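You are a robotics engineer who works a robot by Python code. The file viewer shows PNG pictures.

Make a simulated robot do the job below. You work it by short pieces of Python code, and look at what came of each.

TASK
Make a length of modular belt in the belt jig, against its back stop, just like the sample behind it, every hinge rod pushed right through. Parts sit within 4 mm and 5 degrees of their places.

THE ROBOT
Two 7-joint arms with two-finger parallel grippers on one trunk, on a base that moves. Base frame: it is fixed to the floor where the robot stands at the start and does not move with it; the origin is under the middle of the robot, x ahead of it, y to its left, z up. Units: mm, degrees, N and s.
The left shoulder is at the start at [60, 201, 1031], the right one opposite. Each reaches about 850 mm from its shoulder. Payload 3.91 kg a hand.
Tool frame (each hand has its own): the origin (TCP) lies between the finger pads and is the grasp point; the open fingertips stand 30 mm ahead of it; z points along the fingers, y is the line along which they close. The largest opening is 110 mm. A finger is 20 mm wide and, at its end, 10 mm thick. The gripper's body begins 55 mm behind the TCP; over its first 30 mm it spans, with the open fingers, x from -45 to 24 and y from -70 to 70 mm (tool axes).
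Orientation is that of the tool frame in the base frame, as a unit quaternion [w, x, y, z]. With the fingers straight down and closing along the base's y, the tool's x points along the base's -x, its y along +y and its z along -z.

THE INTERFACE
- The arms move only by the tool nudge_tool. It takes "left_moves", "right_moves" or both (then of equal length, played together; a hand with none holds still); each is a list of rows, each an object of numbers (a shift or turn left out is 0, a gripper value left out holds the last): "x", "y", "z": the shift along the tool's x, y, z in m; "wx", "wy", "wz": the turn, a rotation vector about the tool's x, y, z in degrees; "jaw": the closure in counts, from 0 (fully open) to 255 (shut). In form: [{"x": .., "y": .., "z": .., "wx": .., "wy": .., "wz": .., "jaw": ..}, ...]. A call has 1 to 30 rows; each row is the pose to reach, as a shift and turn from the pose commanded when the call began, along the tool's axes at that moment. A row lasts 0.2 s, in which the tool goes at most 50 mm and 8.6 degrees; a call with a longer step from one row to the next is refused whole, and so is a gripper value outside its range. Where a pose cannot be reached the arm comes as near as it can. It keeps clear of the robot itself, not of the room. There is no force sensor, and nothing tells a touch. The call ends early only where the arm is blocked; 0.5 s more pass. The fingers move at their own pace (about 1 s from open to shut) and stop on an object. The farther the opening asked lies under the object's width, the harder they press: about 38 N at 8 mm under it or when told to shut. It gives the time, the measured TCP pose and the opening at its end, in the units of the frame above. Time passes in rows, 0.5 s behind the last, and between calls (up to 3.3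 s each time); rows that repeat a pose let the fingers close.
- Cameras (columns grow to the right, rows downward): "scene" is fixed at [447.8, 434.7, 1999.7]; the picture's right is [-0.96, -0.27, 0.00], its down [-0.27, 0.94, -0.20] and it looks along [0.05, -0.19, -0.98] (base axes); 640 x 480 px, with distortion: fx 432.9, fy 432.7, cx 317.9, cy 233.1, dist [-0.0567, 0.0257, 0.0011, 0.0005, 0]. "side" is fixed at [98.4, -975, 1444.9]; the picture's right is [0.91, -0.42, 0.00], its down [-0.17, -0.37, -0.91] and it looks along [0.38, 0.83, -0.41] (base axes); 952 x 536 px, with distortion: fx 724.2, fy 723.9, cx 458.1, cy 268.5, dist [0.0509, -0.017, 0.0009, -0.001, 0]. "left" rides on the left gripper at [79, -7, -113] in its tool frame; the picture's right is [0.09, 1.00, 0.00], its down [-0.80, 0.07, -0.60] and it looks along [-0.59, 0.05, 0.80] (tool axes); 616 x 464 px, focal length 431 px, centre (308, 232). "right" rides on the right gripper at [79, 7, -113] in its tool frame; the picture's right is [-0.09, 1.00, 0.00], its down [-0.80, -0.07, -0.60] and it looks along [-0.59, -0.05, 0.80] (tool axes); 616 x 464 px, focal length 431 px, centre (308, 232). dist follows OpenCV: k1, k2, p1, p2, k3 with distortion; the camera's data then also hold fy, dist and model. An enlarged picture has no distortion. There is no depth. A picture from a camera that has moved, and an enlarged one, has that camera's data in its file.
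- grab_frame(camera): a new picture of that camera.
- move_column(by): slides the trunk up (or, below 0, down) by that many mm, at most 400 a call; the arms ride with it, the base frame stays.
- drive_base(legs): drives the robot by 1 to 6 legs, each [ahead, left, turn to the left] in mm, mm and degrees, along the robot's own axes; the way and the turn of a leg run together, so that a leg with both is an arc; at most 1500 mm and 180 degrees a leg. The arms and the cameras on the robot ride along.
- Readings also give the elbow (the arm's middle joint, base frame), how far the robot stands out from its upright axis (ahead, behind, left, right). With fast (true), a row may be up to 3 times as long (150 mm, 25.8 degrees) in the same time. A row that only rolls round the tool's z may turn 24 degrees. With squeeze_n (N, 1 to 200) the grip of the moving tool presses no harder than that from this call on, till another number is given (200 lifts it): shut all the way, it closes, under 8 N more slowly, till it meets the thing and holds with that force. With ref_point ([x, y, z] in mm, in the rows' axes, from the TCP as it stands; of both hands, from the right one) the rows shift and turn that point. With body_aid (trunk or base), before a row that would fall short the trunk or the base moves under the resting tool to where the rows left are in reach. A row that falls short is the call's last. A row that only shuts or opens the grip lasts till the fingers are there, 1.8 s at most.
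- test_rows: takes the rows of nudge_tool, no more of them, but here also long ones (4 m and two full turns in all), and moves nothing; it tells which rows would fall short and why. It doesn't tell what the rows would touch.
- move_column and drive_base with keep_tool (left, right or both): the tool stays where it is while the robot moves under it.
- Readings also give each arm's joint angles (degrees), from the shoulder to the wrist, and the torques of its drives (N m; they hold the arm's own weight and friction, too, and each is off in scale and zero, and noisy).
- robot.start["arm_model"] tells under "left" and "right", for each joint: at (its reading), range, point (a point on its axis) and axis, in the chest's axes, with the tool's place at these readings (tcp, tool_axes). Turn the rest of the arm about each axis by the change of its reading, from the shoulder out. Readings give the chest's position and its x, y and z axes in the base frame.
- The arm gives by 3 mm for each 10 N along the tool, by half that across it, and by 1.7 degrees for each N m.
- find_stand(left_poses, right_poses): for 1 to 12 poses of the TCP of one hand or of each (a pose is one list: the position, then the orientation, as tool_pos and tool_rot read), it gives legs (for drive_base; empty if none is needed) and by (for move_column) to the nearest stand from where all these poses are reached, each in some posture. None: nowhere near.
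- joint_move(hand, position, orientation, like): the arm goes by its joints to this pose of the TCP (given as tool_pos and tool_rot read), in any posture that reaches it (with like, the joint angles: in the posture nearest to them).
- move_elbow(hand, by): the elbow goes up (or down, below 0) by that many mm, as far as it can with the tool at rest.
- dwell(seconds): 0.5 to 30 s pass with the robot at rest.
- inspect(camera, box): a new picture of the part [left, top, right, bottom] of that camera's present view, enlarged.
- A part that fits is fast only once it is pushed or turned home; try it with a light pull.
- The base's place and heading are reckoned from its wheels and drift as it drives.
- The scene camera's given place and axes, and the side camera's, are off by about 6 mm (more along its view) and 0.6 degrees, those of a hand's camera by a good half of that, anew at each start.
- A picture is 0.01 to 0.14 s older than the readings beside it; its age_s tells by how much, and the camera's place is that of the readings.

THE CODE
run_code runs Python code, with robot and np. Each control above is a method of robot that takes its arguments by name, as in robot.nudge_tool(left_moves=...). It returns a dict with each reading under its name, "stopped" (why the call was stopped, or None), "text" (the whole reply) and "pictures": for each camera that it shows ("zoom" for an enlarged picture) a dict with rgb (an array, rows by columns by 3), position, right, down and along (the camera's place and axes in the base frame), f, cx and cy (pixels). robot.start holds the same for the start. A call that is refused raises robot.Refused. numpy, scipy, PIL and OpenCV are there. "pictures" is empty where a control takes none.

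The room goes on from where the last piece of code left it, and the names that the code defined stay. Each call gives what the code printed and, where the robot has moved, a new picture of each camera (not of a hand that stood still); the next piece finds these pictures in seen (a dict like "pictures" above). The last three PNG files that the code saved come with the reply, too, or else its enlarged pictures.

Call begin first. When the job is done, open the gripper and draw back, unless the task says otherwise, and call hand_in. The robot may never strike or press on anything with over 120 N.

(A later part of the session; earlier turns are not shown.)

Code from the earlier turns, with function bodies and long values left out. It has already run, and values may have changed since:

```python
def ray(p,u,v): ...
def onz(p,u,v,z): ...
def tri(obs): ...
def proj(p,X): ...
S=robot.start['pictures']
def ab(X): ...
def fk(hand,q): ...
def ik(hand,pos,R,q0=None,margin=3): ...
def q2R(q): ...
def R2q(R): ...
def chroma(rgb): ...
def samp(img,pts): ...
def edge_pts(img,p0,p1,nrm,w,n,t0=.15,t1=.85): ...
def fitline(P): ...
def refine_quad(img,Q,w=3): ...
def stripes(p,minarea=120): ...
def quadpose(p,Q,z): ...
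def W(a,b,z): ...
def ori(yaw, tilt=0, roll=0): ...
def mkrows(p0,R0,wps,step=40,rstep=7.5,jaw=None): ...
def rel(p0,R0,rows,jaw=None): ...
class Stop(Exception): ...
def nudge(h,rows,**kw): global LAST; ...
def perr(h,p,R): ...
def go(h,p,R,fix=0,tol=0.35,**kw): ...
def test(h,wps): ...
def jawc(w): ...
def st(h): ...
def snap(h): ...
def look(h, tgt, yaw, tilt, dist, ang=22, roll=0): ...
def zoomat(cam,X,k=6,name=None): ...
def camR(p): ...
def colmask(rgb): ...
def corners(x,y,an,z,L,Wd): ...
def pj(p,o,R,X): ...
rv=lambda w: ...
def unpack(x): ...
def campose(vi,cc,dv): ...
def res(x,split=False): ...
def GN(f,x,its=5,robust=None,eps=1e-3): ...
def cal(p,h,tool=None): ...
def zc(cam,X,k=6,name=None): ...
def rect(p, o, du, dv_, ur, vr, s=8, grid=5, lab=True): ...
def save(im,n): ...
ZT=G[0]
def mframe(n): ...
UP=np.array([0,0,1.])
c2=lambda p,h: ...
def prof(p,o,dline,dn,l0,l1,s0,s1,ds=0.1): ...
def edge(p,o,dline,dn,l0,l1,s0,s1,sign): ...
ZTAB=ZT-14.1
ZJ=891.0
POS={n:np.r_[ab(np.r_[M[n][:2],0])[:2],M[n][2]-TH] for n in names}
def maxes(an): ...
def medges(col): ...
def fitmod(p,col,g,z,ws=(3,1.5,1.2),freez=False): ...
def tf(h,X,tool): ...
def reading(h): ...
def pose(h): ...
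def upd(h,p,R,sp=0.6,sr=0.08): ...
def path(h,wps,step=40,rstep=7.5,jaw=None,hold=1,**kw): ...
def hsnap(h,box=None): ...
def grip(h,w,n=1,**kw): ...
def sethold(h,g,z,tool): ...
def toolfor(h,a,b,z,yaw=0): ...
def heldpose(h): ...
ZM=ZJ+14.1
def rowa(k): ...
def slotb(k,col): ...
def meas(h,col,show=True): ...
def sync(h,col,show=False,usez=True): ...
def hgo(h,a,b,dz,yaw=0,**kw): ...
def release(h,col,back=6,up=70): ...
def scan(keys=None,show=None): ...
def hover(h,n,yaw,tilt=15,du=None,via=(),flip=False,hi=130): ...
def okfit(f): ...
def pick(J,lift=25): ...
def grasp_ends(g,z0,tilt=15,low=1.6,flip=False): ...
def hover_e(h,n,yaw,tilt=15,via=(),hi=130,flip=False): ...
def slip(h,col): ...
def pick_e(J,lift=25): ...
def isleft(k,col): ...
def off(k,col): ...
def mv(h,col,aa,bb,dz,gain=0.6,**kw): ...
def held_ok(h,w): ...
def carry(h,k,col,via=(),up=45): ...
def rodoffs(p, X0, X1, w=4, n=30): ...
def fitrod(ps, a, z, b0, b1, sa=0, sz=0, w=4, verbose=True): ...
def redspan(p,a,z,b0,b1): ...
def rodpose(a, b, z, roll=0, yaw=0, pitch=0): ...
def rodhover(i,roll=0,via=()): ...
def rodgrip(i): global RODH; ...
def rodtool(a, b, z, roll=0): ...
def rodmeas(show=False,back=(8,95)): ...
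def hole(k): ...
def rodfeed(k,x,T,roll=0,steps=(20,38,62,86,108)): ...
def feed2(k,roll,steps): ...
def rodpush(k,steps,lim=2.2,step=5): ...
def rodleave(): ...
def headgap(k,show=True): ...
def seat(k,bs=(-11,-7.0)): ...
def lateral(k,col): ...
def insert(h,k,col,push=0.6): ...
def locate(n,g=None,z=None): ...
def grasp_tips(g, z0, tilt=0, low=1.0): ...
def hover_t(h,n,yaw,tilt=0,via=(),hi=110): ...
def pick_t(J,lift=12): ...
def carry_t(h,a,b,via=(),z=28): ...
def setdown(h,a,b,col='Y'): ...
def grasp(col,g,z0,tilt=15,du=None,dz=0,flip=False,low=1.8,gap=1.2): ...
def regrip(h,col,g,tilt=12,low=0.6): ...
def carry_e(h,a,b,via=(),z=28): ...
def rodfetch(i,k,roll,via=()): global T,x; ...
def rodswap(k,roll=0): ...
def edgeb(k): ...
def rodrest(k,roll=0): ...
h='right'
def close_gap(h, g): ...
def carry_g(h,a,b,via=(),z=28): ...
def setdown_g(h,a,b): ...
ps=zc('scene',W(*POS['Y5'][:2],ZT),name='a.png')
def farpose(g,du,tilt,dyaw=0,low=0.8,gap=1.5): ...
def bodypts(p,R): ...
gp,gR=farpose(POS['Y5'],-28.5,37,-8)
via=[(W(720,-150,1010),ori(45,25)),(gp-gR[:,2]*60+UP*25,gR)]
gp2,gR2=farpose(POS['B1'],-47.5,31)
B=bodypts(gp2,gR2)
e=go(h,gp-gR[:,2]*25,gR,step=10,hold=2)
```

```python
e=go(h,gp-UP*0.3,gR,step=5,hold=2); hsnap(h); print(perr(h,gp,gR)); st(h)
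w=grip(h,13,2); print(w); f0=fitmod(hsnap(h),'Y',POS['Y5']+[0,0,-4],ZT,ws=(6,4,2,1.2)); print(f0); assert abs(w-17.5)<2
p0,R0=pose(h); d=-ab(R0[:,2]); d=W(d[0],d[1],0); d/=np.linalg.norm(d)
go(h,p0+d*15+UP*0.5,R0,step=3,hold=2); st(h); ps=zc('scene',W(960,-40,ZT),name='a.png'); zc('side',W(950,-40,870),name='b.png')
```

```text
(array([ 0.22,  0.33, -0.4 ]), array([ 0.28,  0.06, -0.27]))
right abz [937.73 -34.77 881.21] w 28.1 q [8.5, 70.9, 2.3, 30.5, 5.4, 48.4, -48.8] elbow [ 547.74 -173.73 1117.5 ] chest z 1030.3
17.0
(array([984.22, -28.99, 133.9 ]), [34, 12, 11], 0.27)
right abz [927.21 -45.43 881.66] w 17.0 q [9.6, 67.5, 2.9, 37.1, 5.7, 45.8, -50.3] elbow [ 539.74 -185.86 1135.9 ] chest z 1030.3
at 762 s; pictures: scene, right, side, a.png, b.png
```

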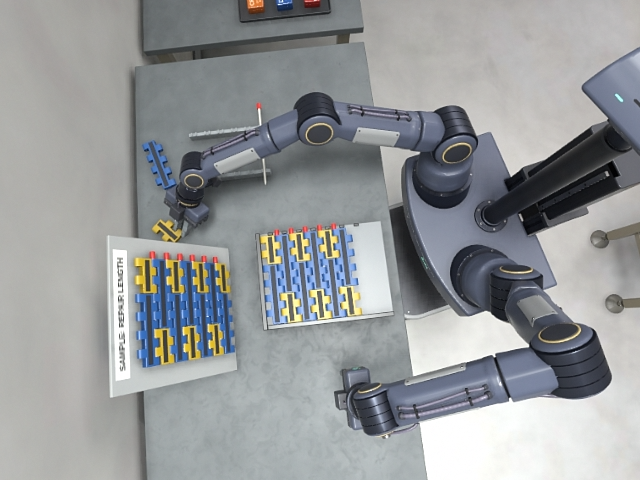

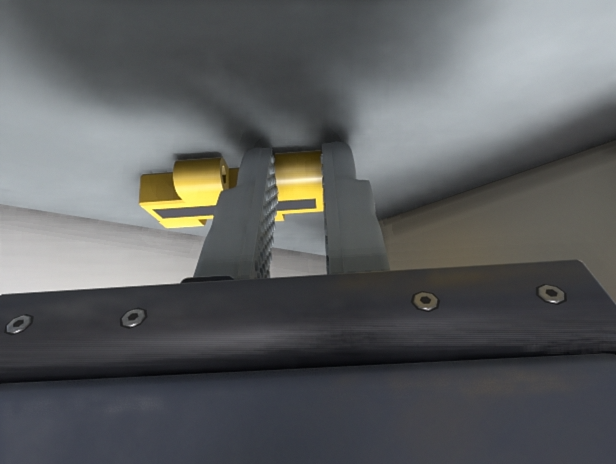

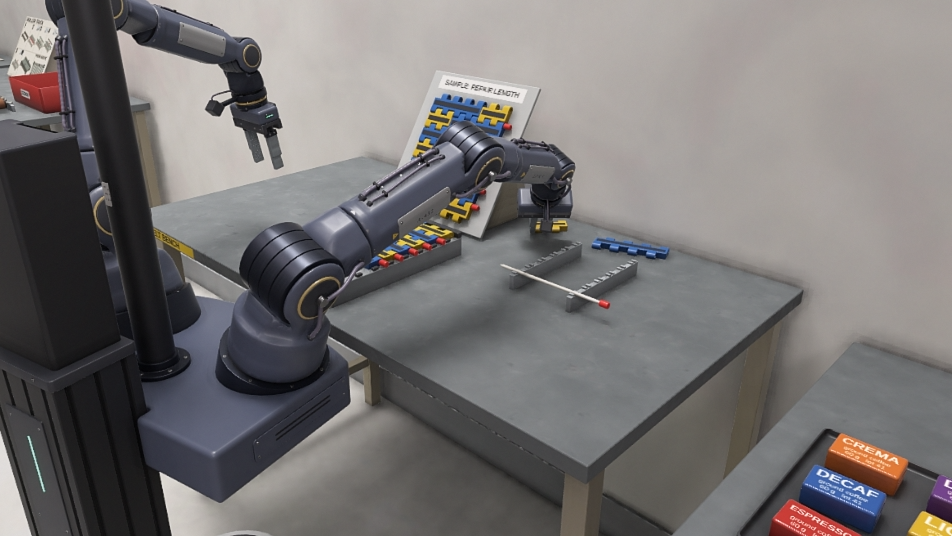

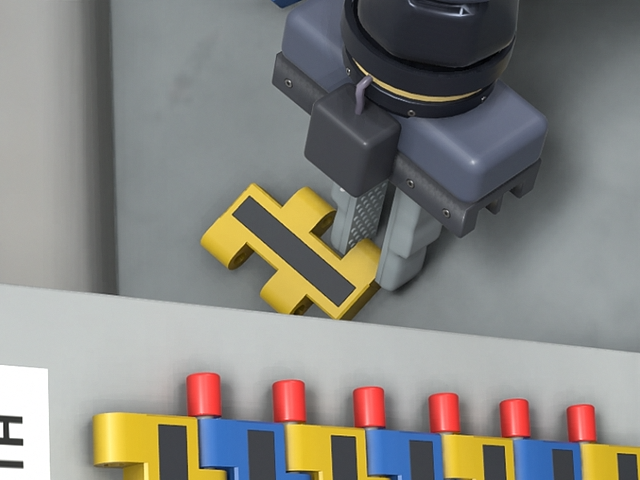

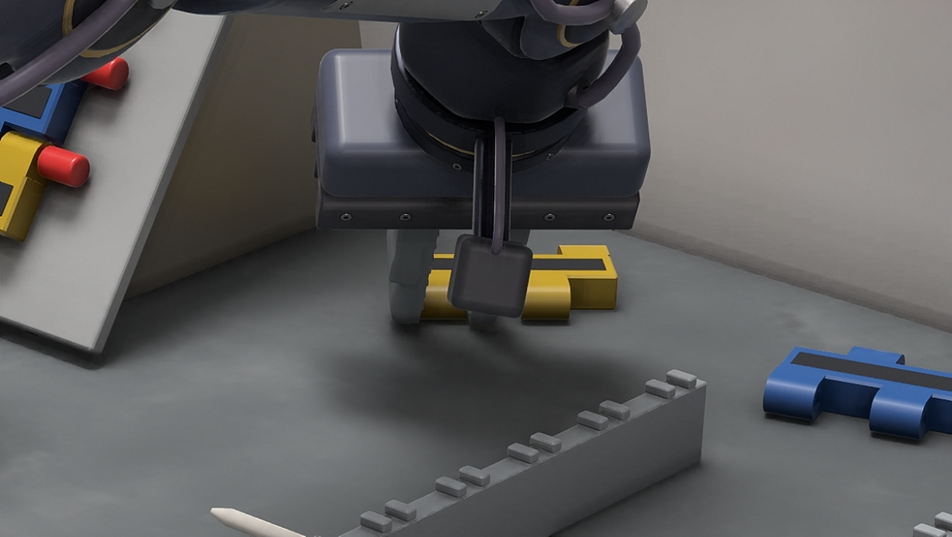

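```python
p0,R0=pose(h); tgt=W(835,-62,p0[2]); go(h,tgt,R0,step=7,hold=1); st(h); held_ok(h,17.5)
grip(h,28,2); go(h,tgt-R0[:,2]*25+UP*45,R0,step=10)
g=np.array([984.2-(937.7-835),-29-(62-34.8),134]); f=fitmod(hsnap(h),'Y',g,ZT,ws=(8,4,2,1.2)); print(f)
go(h,W(720,-150,1010),ori(45,20)); locate('Y5',g)
JR_=hover_e('right','Y5',45,tilt=20,hi=80); B=bodypts(*grasp_ends((*POS['Y5'][:2],JR_['yw']),ZTAB,20)); print(B.max(0),B.min(0)); zc('scene',W(860,-30,930),k=5,name='a.png')
```

```text
right abz [834.09 -61.26 881.41] w 17.0 q [13.2, 50.0, 5.7, 72.7, 6.6, 27.9, -53.9] elbow [ 496.47 -228.73 1212.6 ] chest z 1030.3
(array([881.97, -54.6 , 134.1 ]), [64, 12, 12], 0.19)
Y5 was [881.5 -56.2 134. ] now (array([882.79, -54.55, 134.  ]), [64, 12, 12], 0.1)
right abz [876.59 -60.24 916.08] w 85.4 q [2.7, 60.7, -5.1, 41.3, -3.1, 60.3, -38.2] elbow [ 523.77 -163.4  1183.  ] chest z 1030.8
Y5 [882.79 -54.55 134.  ] (array([882.58, -55.6 , 134.09]), [64, 12, 12], 0.06)
[ 943.35    7.44 1041.51] [ 745.62 -178.28  927.53]
at 772 s; pictures: scene, right, side, a.png
```

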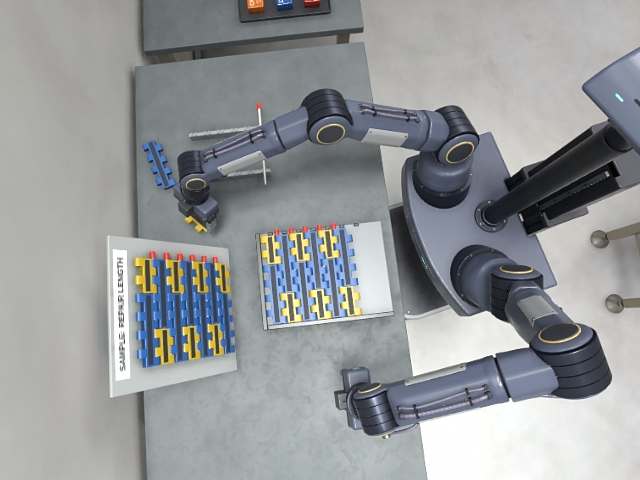

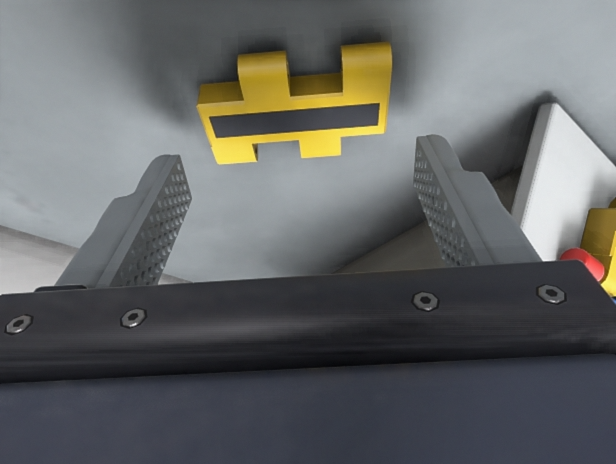

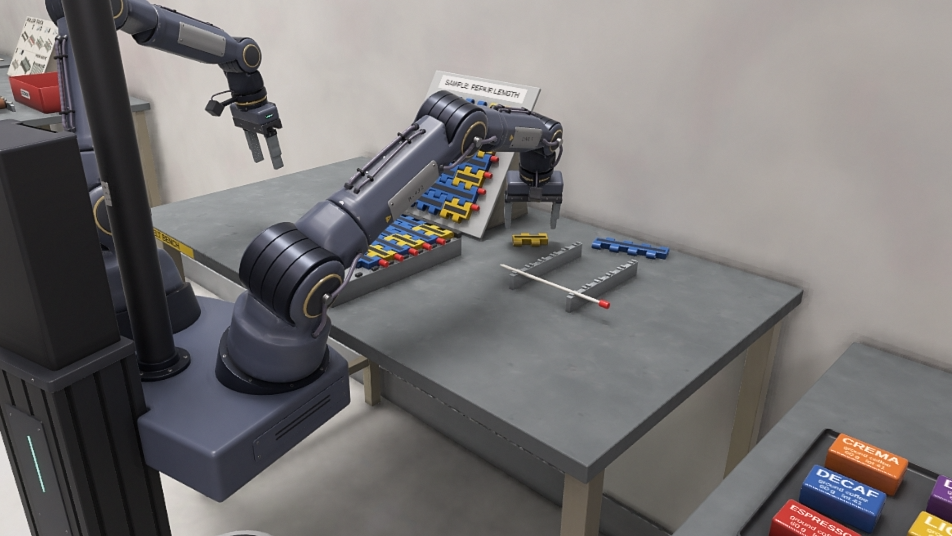

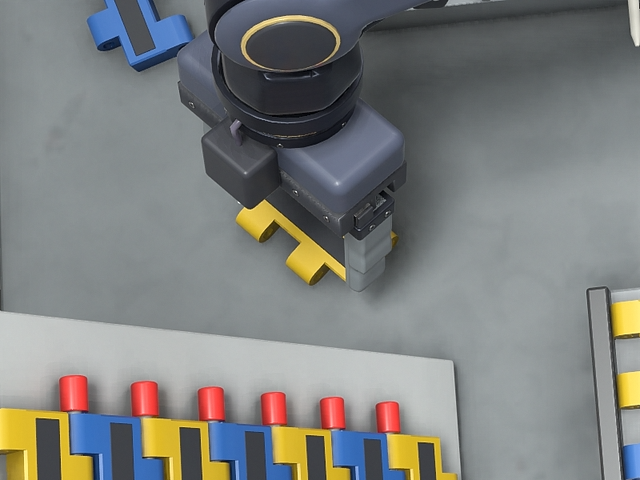

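```python
pick_e(JR_); p0,R0=pose(h); go(h,p0+UP*38,R0,step=12,hold=0); held_ok(h,74.8)
path(h,[toolfor(h,760,-75,ZT+63,yaw=30),toolfor(h,600,-130,ZT+60,yaw=0),toolfor(h,590,-340,ZT+25,yaw=0)],step=25,rstep=4.5); held_ok(h,74.8)
hgo(h,590,-340,ZT-ZM+5,step=10,hold=2); hsnap(h); hgo(h,590,-340,ZT-ZM-0.2,step=3,hold=2); grip(h,86,2); p0,R0=pose(h); go(h,p0+UP*100,R0,step=20,hold=0)
gp,gR=farpose(POS['B1'],-47.5,31)
path(h,[(W(760,-220,1000),ori(18,28)),(gp-gR[:,2]*60+UP*10,gR)],jaw=jawc(66),step=30,rstep=6); go(h,gp-gR[:,2]*25,gR,step=10,hold=2); st(h)
print(POS['B1'],fitmod(hsnap(h),'B',POS['B1'],ZT)); locate('Y5',np.array([590,-340,90.])); zc('side',W(930,-210,890),k=5,name='b.png')
```

```text
down err [-0.25 -0.04 -0.01]
  width 73.9 (array([881.  , -56.42, 134.12]), [64, 12, 12], 0.2)
  slip (array([ 0.01, -0.  ,  0.12]), [64, 12, 12]) w 73.9
Traceback (most recent call last):
  File "code73", line 3, in <module>
    path(h,[toolfor(h,760,-75,ZT+63,yaw=30),toolfor(h,600,-130,ZT+60,yaw=0),toolfor(h,590,-340,ZT+25,yaw=0)],step=25,rstep=4.5); held_ok(h,74.8)
                                                                                                                                 ~~~~~~~^^^^^^^^
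  File "code31", line 3, in held_ok
    def held_ok(h,w): assert abs(LAST[h+'_gripper_width']-w)<3.5,('lost',LAST[h+'_gripper_width'])
                             ^^^^^^^^^^^^^^^^^^^^^^^^^^^^^^^^^^^
AssertionError: ('lost', 62.3)
at 782 s; pictures: scene, right, side
```

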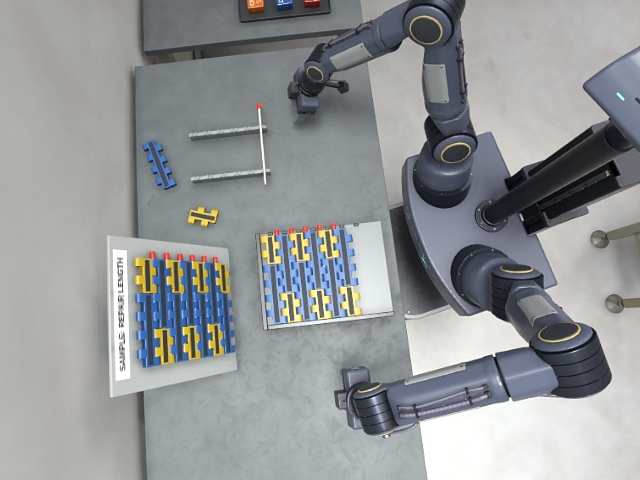

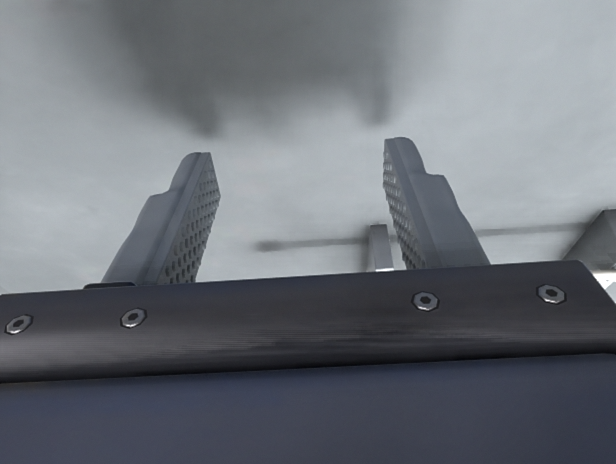

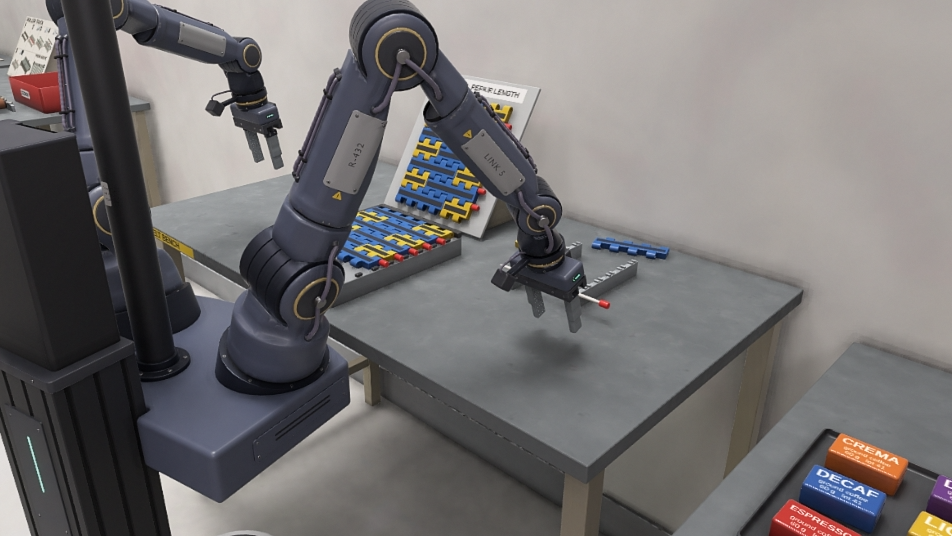

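```python
p0,R0=pose(h); go(h,W(600,-250,1000),ori(20,10),jaw=jawc(86))
locate('Y5',np.array([875,-65,160.])); zc('scene',W(860,-60,ZT),k=4,name='a.png'); zc('side',W(860,-60,ZT),k=5,name='b.png')
cur=robot.grab_frame(camera='scene')['pictures']['scene']['rgb']; d=np.abs(cur.astype(int)-S['scene']['rgb'].astype(int)).max(2)
save(np.clip(d*3,0,255).astype(np.uint8),'c.png')
```

```text
Y5 was [875. -65. 160.] now (array([875.39, -67.76, -18.36]), [64, 12, 12], 0.1)
at 783 s; pictures: scene, right, side, a.png, b.png, c.png
```

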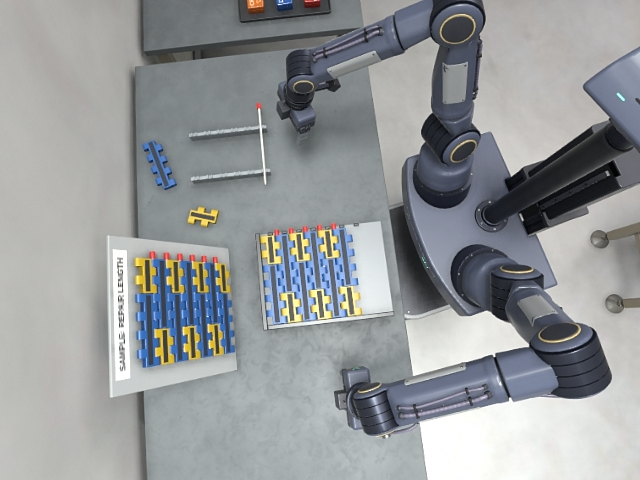

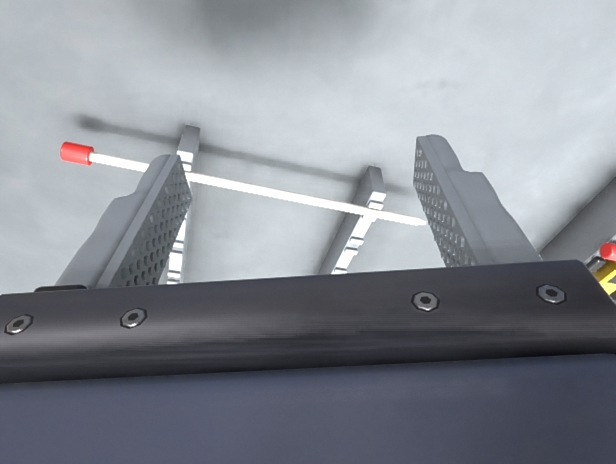

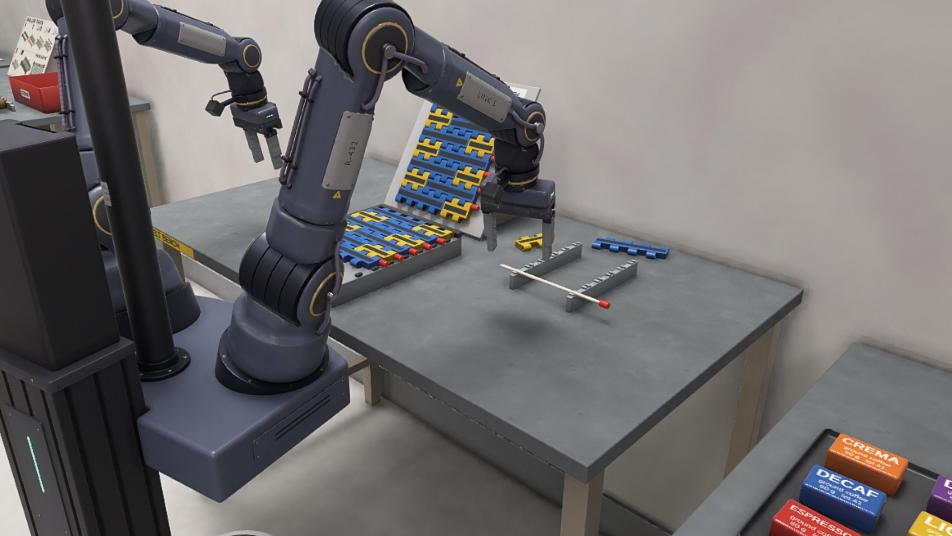

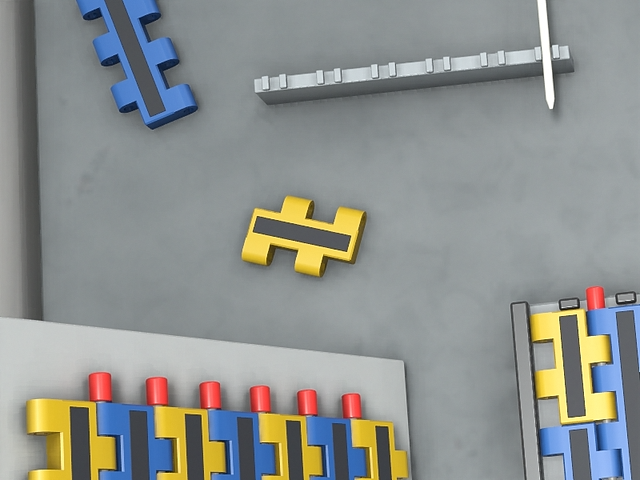

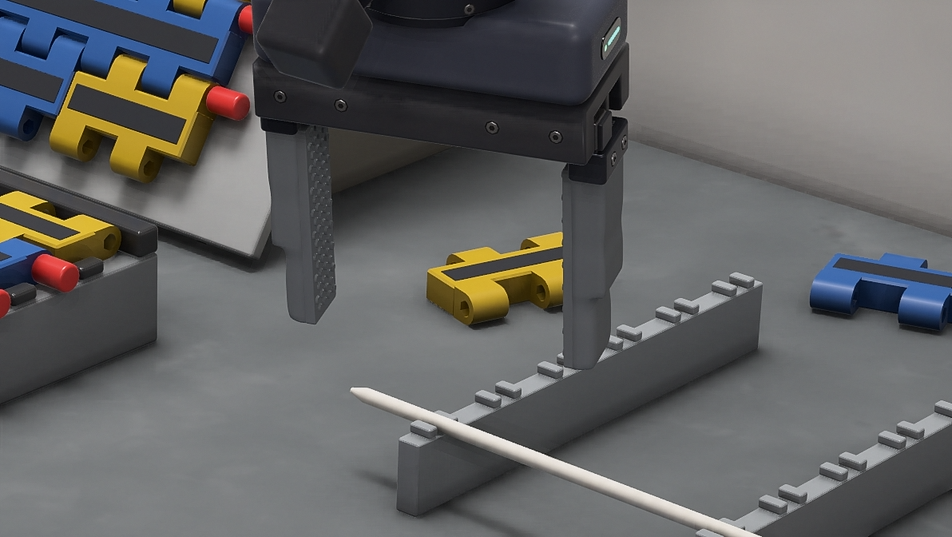

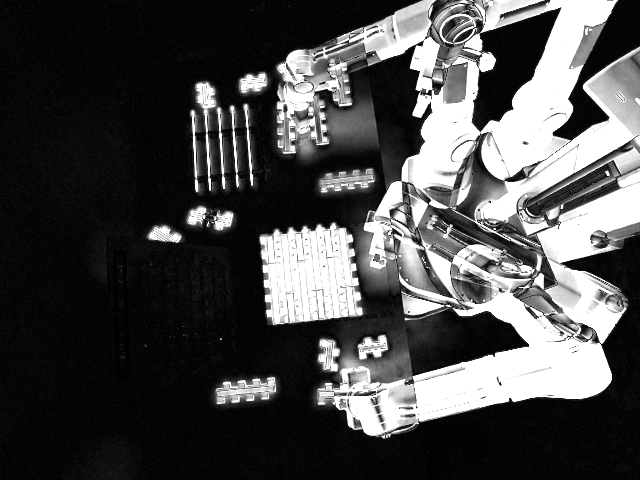

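```python
JR_=hover_e('right','Y5',72,tilt=20,hi=70,via=[(W(740,-130,1000),ori(72,20))]); pick_e(JR_,lift=2)
for (a,b,yw) in[(760,-68,75),(610,-70,75),(590,-200,45),(590,-340,30)]:
    go(h,*toolfor(h,a,b,ZT+2,yaw=yw),step=15,rstep=4); held_ok(h,74.8); hsnap(h)
go(h,*toolfor(h,590,-340,ZT-0.1,yaw=30),hold=1); grip(h,86,2); p0,R0=pose(h); go(h,p0+UP*100,R0,step=20,hold=0)
gp,gR=farpose(POS['B1'],-47.5,31)
path(h,[(W(760,-220,1000),ori(18,28)),(gp-gR[:,2]*60+UP*10,gR)],jaw=jawc(66),step=30,rstep=6); go(h,gp-gR[:,2]*25,gR,step=10,hold=2); st(h)
print(POS['B1'],fitmod(hsnap(h),'B',POS['B1'],ZT)); locate('Y5',np.array([590,-340,120.])); zc('side',W(930,-210,890),k=5,name='b.png')
```

```text
right abz [873.69 -75.7  915.97] w 85.4 q [5.8, 66.9, -8.2, 26.6, 6.6, 76.3, -70.4] elbow [ 540.79 -166.31 1144.2 ] chest z 1029.9
Y5 [875.39 -67.76 -18.36] (array([874.03, -68.56, -18.22]), [64, 12, 12], 0.06)
  down err [ 0.07 -0.19  0.04]
  width 73.9 (array([874.22, -69.22, -18.17]), [64, 12, 12], 0.1)
  slip (array([-0.09,  0.01, -0.02]), [64, 12, 12]) w 73.9
right abz [ 931.67 -204.38  903.92] w 66.2 q [12.4, 61.0, -14.0, 38.4, 8.9, 46.8, -30.6] elbow [ 529.61 -208.61 1163.7 ] chest z 1031.4
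[ 993.23 -234.15  107.84] (array([ 992.01, -233.69,  107.91]), [111, 12, 12], 0.16)
Y5 was [ 590. -340.  120.] now None
at 808 s; pictures: scene, right, side, b.png
```

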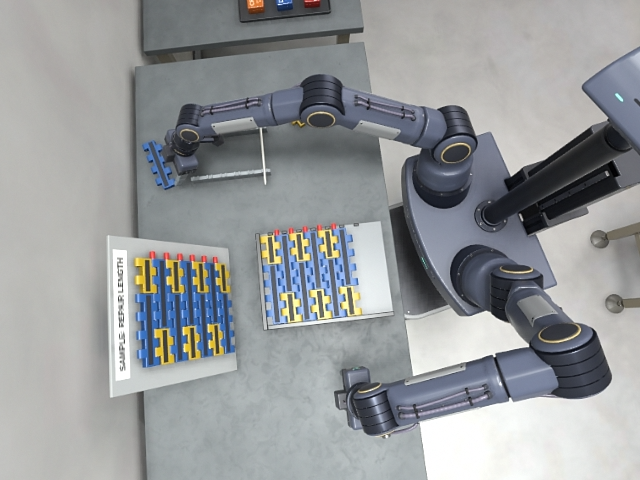

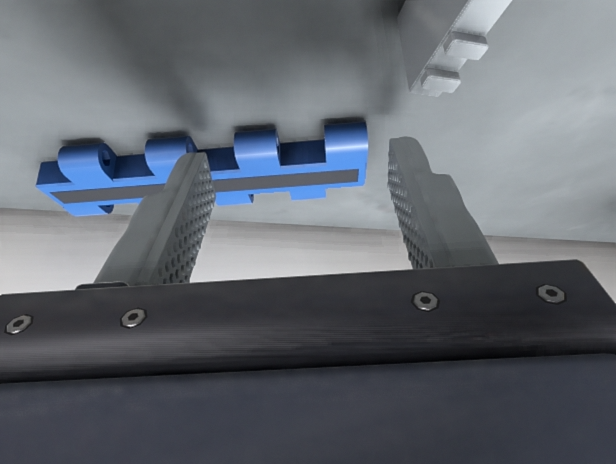

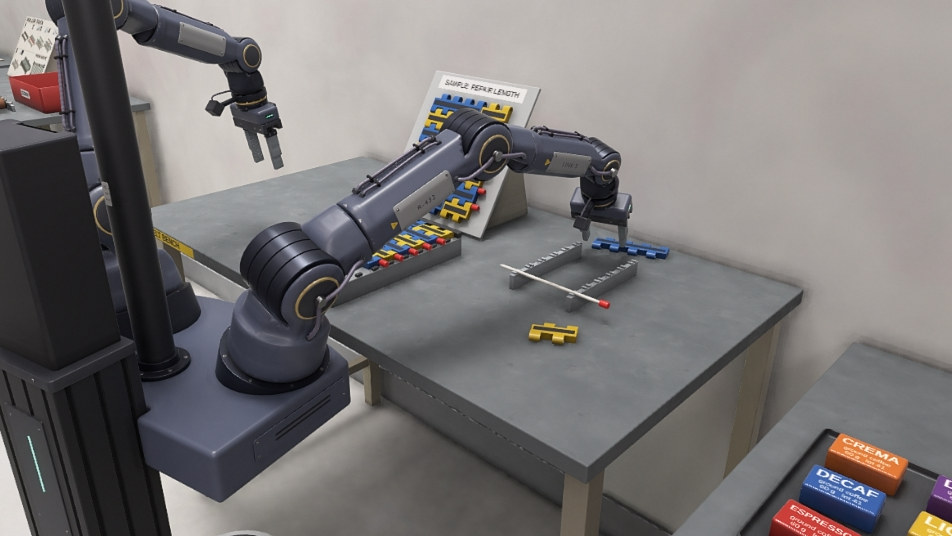

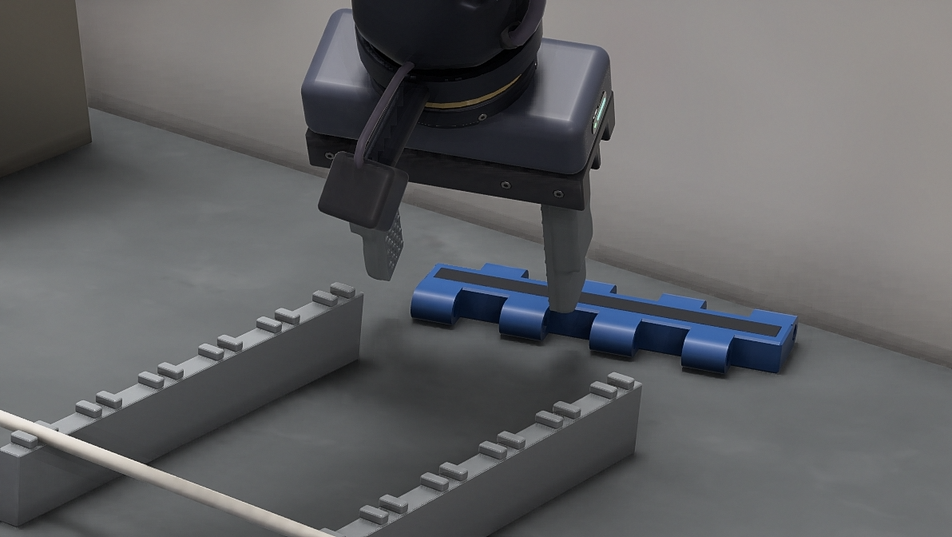

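```python
g=POS['B1']; sethold(h,g,ZT,(gp,gR))
WP=[(993,-234,17.8),(986,-170,30),(975,-110,45),(940,-85,47),(795,-80,47)]
for i in range(len(WP)-1):
    for s in np.linspace(0,1,5)[1:]:
        a,b,yw=np.array(WP[i])*(1-s)+np.array(WP[i+1])*s; tp,tR=toolfor(h,a,b,ZT+0.5,yw); f,lf=maxes(yw)
        pts=[ab(W(a,b,ZT)-lf*u+f*v) for u in np.linspace(-76,76,9) for v in(-26,26)]+[ab(tp+tR@np.array([x,y,z])) for x in(-10,10) for y in(-44,44) for z in np.linspace(-25,30,6)]
        pts=np.array([q for q in pts if q[2]<892]); dr=np.hypot(np.maximum(pts[:,0]-899,0),np.maximum(np.abs(pts[:,1]+170)-6,0)).min()
        B=bodypts(tp,tR); assert dr>12 and B[:,1].max()<12 and B[:,2].min()>900,(a,b,yw,dr,B.max(0),B.min(0))
print(test(h,[(gp,gR)]+[toolfor(h,a,b,ZT+0.5,yw) for a,b,yw in WP[1:]]))
e=go(h,gp-UP*0.2,gR,step=5,hold=2); hsnap(h); print(perr(h,gp,gR))
w=grip(h,51,2); f0=fitmod(hsnap(h),'B',g,ZT); print(w,f0); assert abs(w-55.5)<2
sethold(h,f0[0] if okfit(f0) else g,ZT,pose(h))
for a,b,yw in WP[1:]:
    go(h,*toolfor(h,a,b,ZT+0.5,yw),step=8,rstep=2,hold=1); held_ok(h,55.8); slip(h,'B')
grip(h,66,2); p0,R0=pose(h); go(h,p0-R0[:,2]*25+UP*45,R0,step=10); go(h,W(660,-200,1020),ori(90,5)); locate('B1',np.array([795,-80,137.]))
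```

```text
Traceback (most recent call last):
  File "code76", line 9, in <module>
    B=bodypts(tp,tR); assert dr>12 and B[:,1].max()<12 and B[:,2].min()>900,(a,b,yw,dr,B.max(0),B.min(0))
                             ^^^^^^^^^^^^^^^^^^^^^^^^^^^^^^^^^^^^^^^^^^^^^^
AssertionError: (np.float64(831.25), np.float64(-81.25), np.float64(47.0), np.float64(11.902928393151683), array([ 830.97,  -19.26, 1039.23]), array([ 634.45, -210.24,  911.04]))
at 808 s; pictures: none, as the robot has not moved
```

```python
WP=[(993,-234,17.8),(986,-170,30),(975,-105,45),(940,-75,47),(795,-73,47)]
for i in range(len(WP)-1):
    for s in np.linspace(0,1,5)[1:]:
        a,b,yw=np.array(WP[i])*(1-s)+np.array(WP[i+1])*s; tp,tR=toolfor(h,a,b,ZT+0.5,yw); f,lf=maxes(yw)
        pts=[ab(W(a,b,ZT)-lf*u+f*v) for u in np.linspace(-76,76,9) for v in(-26,26)]+[ab(tp+tR@np.array([x_,y_,z_])) for x_ in(-10,10) for y_ in(-44,44) for z_ in np.linspace(-25,30,6)]
        pts=np.array([q for q in pts if q[2]<892]); dr=np.hypot(np.maximum(pts[:,0]-899,0),np.maximum(np.abs(pts[:,1]+170)-6,0)).min()
        B=bodypts(tp,tR); assert dr>12 and B[:,1].max()<12 and B[:,2].min()>900,(a,b,yw,dr,B.max(0),B.min(0))
t=test(h,[(gp,gR)]+[toolfor(h,a,b,ZT+0.5,yw) for a,b,yw in WP[1:]]); print(t); assert 'every row' in t
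e=go(h,gp-UP*0.2,gR,step=5,hold=2); hsnap(h); print(perr(h,gp,gR))
w=grip(h,51,2); f0=fitmod(hsnap(h),'B',g,ZT); print(w,f0); assert abs(w-55.5)<2
sethold(h,f0[0] if okfit(f0) else g,ZT,pose(h))
for a,b,yw in WP[1:]:
    go(h,*toolfor(h,a,b,ZT+0.5,yw),step=8,rstep=2,hold=1); held_ok(h,55.8); slip(h,'B')
grip(h,66,2); p0,R0=pose(h); go(h,p0-R0[:,2]*25+UP*45,R0,step=10); go(h,W(660,-200,1020),ori(90,5)); locate('B1',np.array([795,-73,137.]))
```

```text
every row is in reach
(array([0.08, 0.03, 0.45]), array([-0.32, -0.01, -0.18]))
55.2 (array([ 993.06, -234.66,  108.03]), [105, 12, 12], 0.27)
  slip (array([-0.05,  0.1 , -0.13]), [107, 12, 12]) w 55.2
  slip (array([ 0.07, -0.1 ,  0.26]), [106, 12, 8]) w 55.2
  slip (array([-0.12,  0.09, -0.16]), [107, 12, 12]) w 55.2
  slip (array([-0.15,  0.1 , -0.2 ]), [107, 12, 12]) w 55.2
B1 was [795. -73. 137.] now (array([794.6 , -72.86, 137.09]), [140, 12, 12], 0.1)
at 826 s; pictures: scene, right, side, 1502_zoom.png
```

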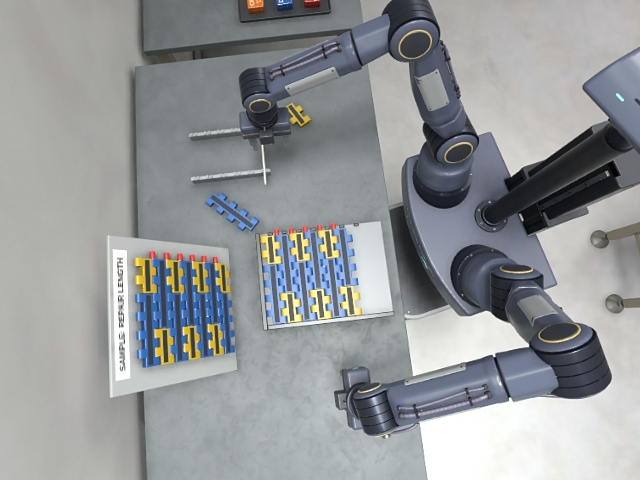

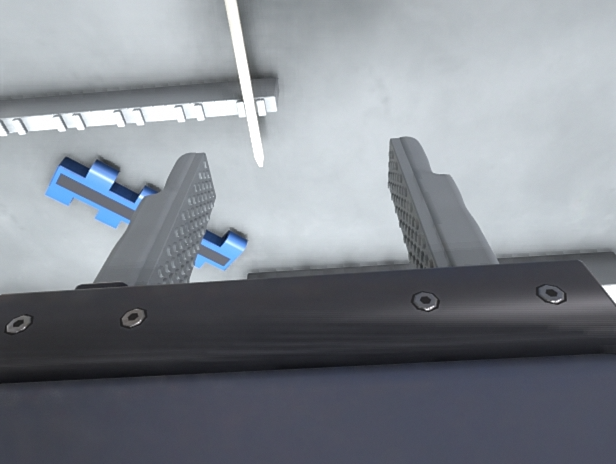

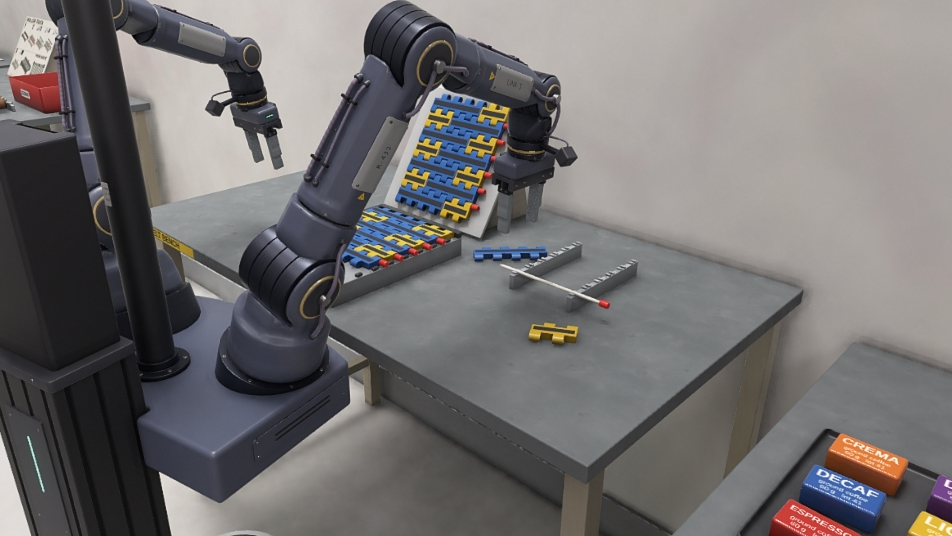

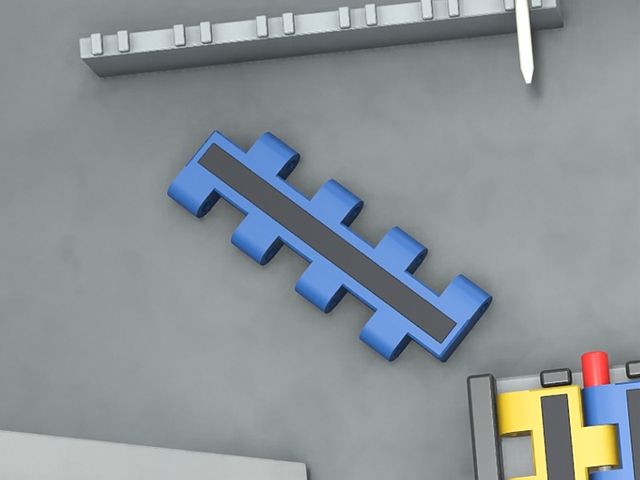

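```python
g=POS['B1']; fw,lf=maxes(g[2]); Tt=W(g[0],g[1],ZTAB+1.2)+fw*9.5-lf*7.3; gR=ori(g[2],0); gp=Tt+UP*30
B=bodypts(gp,gR); print(B.max(0),B.min(0)); t=test(h,[(gp+UP*80,gR),(gp,gR)]); print(t); assert 'every row' in t
path(h,[(gp+UP*80,gR)],jaw=jawc(76),step=30,rstep=6); go(h,gp+UP*25,gR,step=15,hold=2); print(fitmod(hsnap(h),'B',g,ZT))
go(h,gp+UP*4,gR,step=8,hold=2); hsnap(h); e=go(h,gp,gR,step=3,hold=2); p=hsnap(h); print(perr(h,gp,gR)); st(h)
save(rect(p,W(g[0],g[1],ZT),-lf,fw,(-55,55),(-40,40),s=8,grid=5),'a.png')
```

```text
[ 884.18   22.33 1027.04] [ 710.63 -157.81  937.04]
every row is in reach
(array([795.23, -73.9 , 137.06]), [113, 12, 0], 0.04)
(array([ 0.5 , -0.18,  0.38]), array([ 0.32,  0.14, -0.01]))
right abz [793.12 -61.23 882.42] w 76.2 q [1.3, 57.9, 1.9, 53.7, -22.9, 69.6, -117.0] elbow [ 516.18 -164.63 1199.8 ] chest z 1030.8
at 832 s; pictures: scene, right, side, a.png
```

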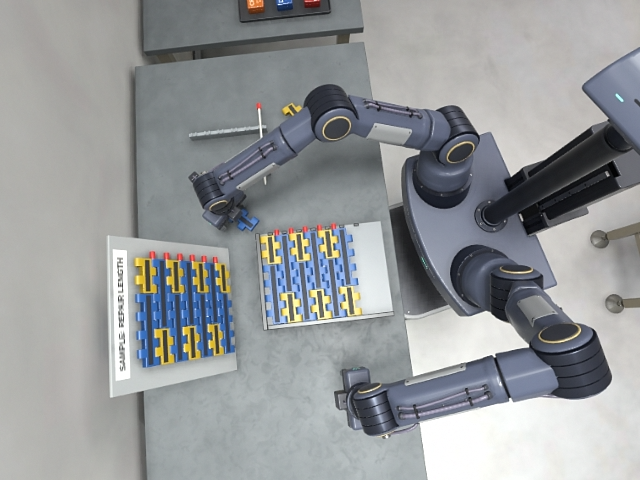

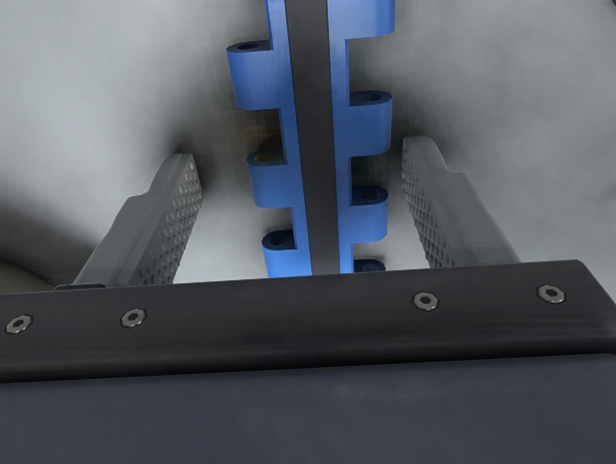

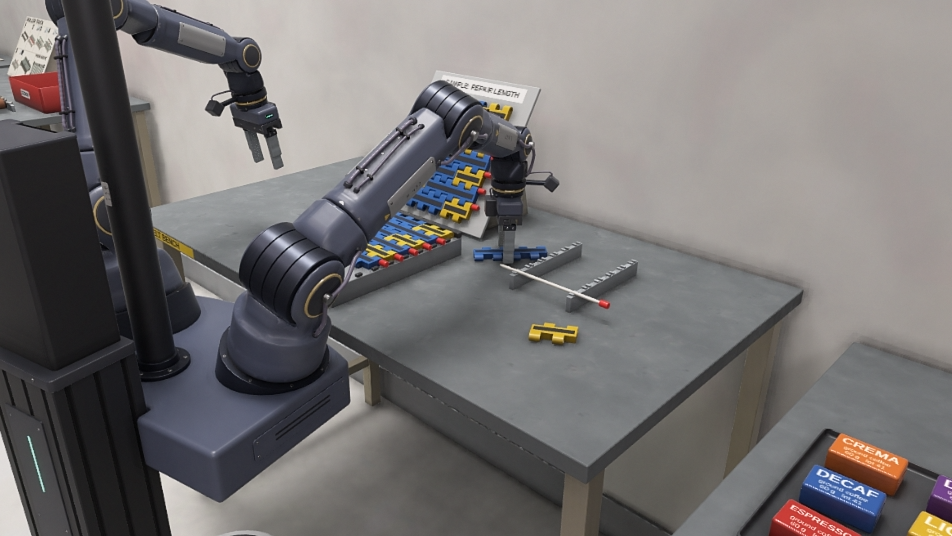

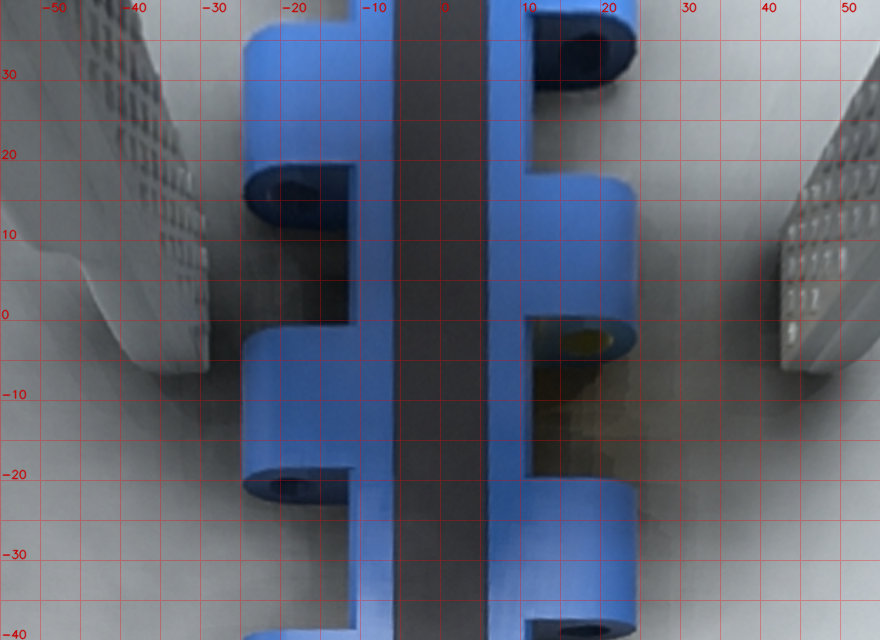

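```python
p0,R0=pose(h); go(h,p0+fw*0.7,gR,hold=2)
nudge(h,[dict(jaw=jawc(w)) for w in (72,68,64,60,56,52,48,44,40,40)])
close_gap(h,g)
for a,b,yw in[(790,-78,47),(620,-82,47),(560,-140,20),(500,-130,0)]:
    go(h,*toolfor(h,a,b,ZT+2,yaw=yw),step=14,rstep=4); held_ok(h,37); slip(h,'B')
```

```text
width 36.4 (array([794.56, -72.9 , 137.1 ]), [104, 0, 0], 0.08)
  centre [794.41 -72.7  864.94]
  slip (array([-0.03, -0.03, -0.  ]), [104, 0, 0]) w 36.4
  slip (array([-0.03, -0.03,  0.  ]), [102, 0, 0]) w 36.4
  slip (array([-0.04, -0.02, -0.  ]), [104, 0, 0]) w 36.4
  slip (array([-0.05, -0.  , -0.  ]), [102, 0, 0]) w 36.4
at 844 s; pictures: scene, right, side
```

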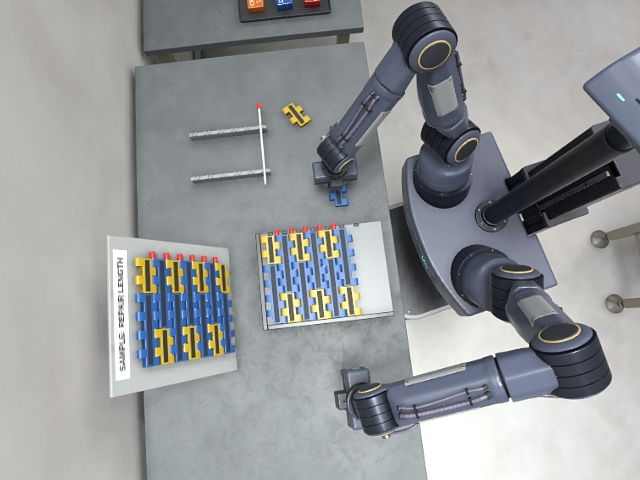

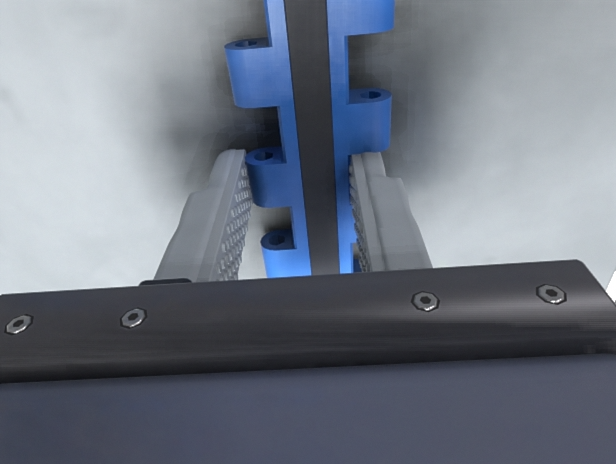

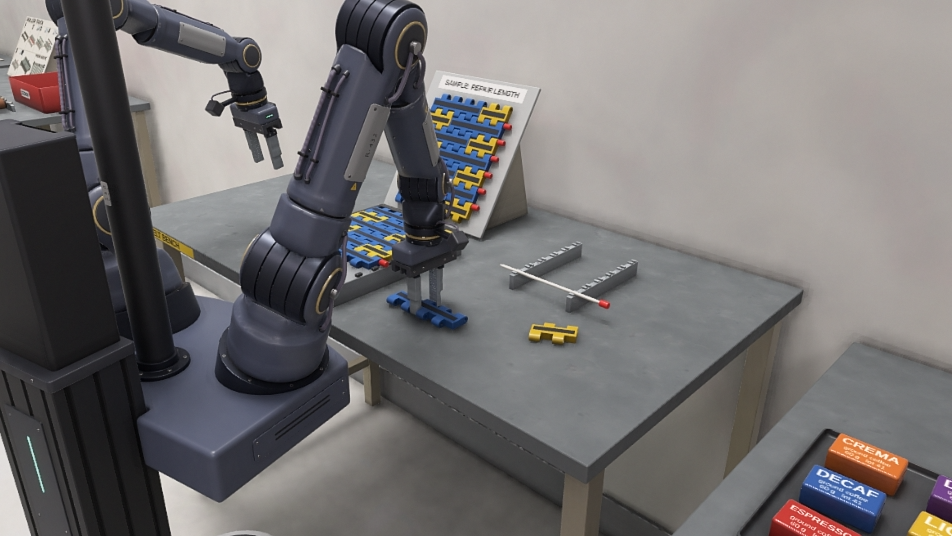

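```python
t=test(h,[toolfor(h,470,-100,ZM+20),toolfor(h,450,100,ZM+20),toolfor(h,428,157,ZM+20),toolfor(h,428,157,ZM)]); print(t); assert 'every row' in t
carry_g(h,428,157,via=[toolfor(h,470,-80,ZM+20),toolfor(h,450,100,ZM+20)],z=20); st(h); setdown_g(h,428,157)
gp,gR=grasp('B',(428,157,0),ZJ,12,low=0.8); t=test(h,[(gp+UP*30,gR),(gp,gR)]); print(t); assert 'every row' in t
regrip(h,'B',(428,157,90),low=0.8); g=sync(h,'B',True); assert g is not None; st(h)
```

```text
every row is in reach
  slip (array([-0.04,  0.  ,  0.01]), [102, 0, 0]) w 36.4
right abz [436.43 167.19 942.79] w 36.4 q [-45.4, 39.2, 2.0, 102.6, -18.0, 54.8, -17.9] elbow [ 357.02  -76.15 1330.3 ] chest z 1031.2
every row is in reach
  regrip [428. 157.  90.] scene (array([426.45, 157.3 ,  90.32]), [140, 12, 12], 0.09) hand (array([426.62, 157.01,  90.37]), [95, 12, 12], 0.07) 66.5
  width 55.0 (array([426.15, 157.45,  90.44]), [80, 12, 12], 0.18) [ 0.04 -0.03 -0.47]
  in tool [-24.11  -9.31  22.98]
  slip (array([ 0.  , -0.04,  0.07]), [80, 12, 12]) w 55.0
  sync [426.55 156.8   90.43] [140, 12, 12] z 1.49 dz side None was [426.08 157.29] 1.49
right abz [398.18 165.74 924.24] w 55.0 q [-76.7, 41.5, -25.3, 112.7, -8.5, 40.6, 72.1] elbow [ 246.07  -32.46 1342.5 ] chest z 1031.1
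at 867 s; pictures: scene, right, side, a.png, b.png
```

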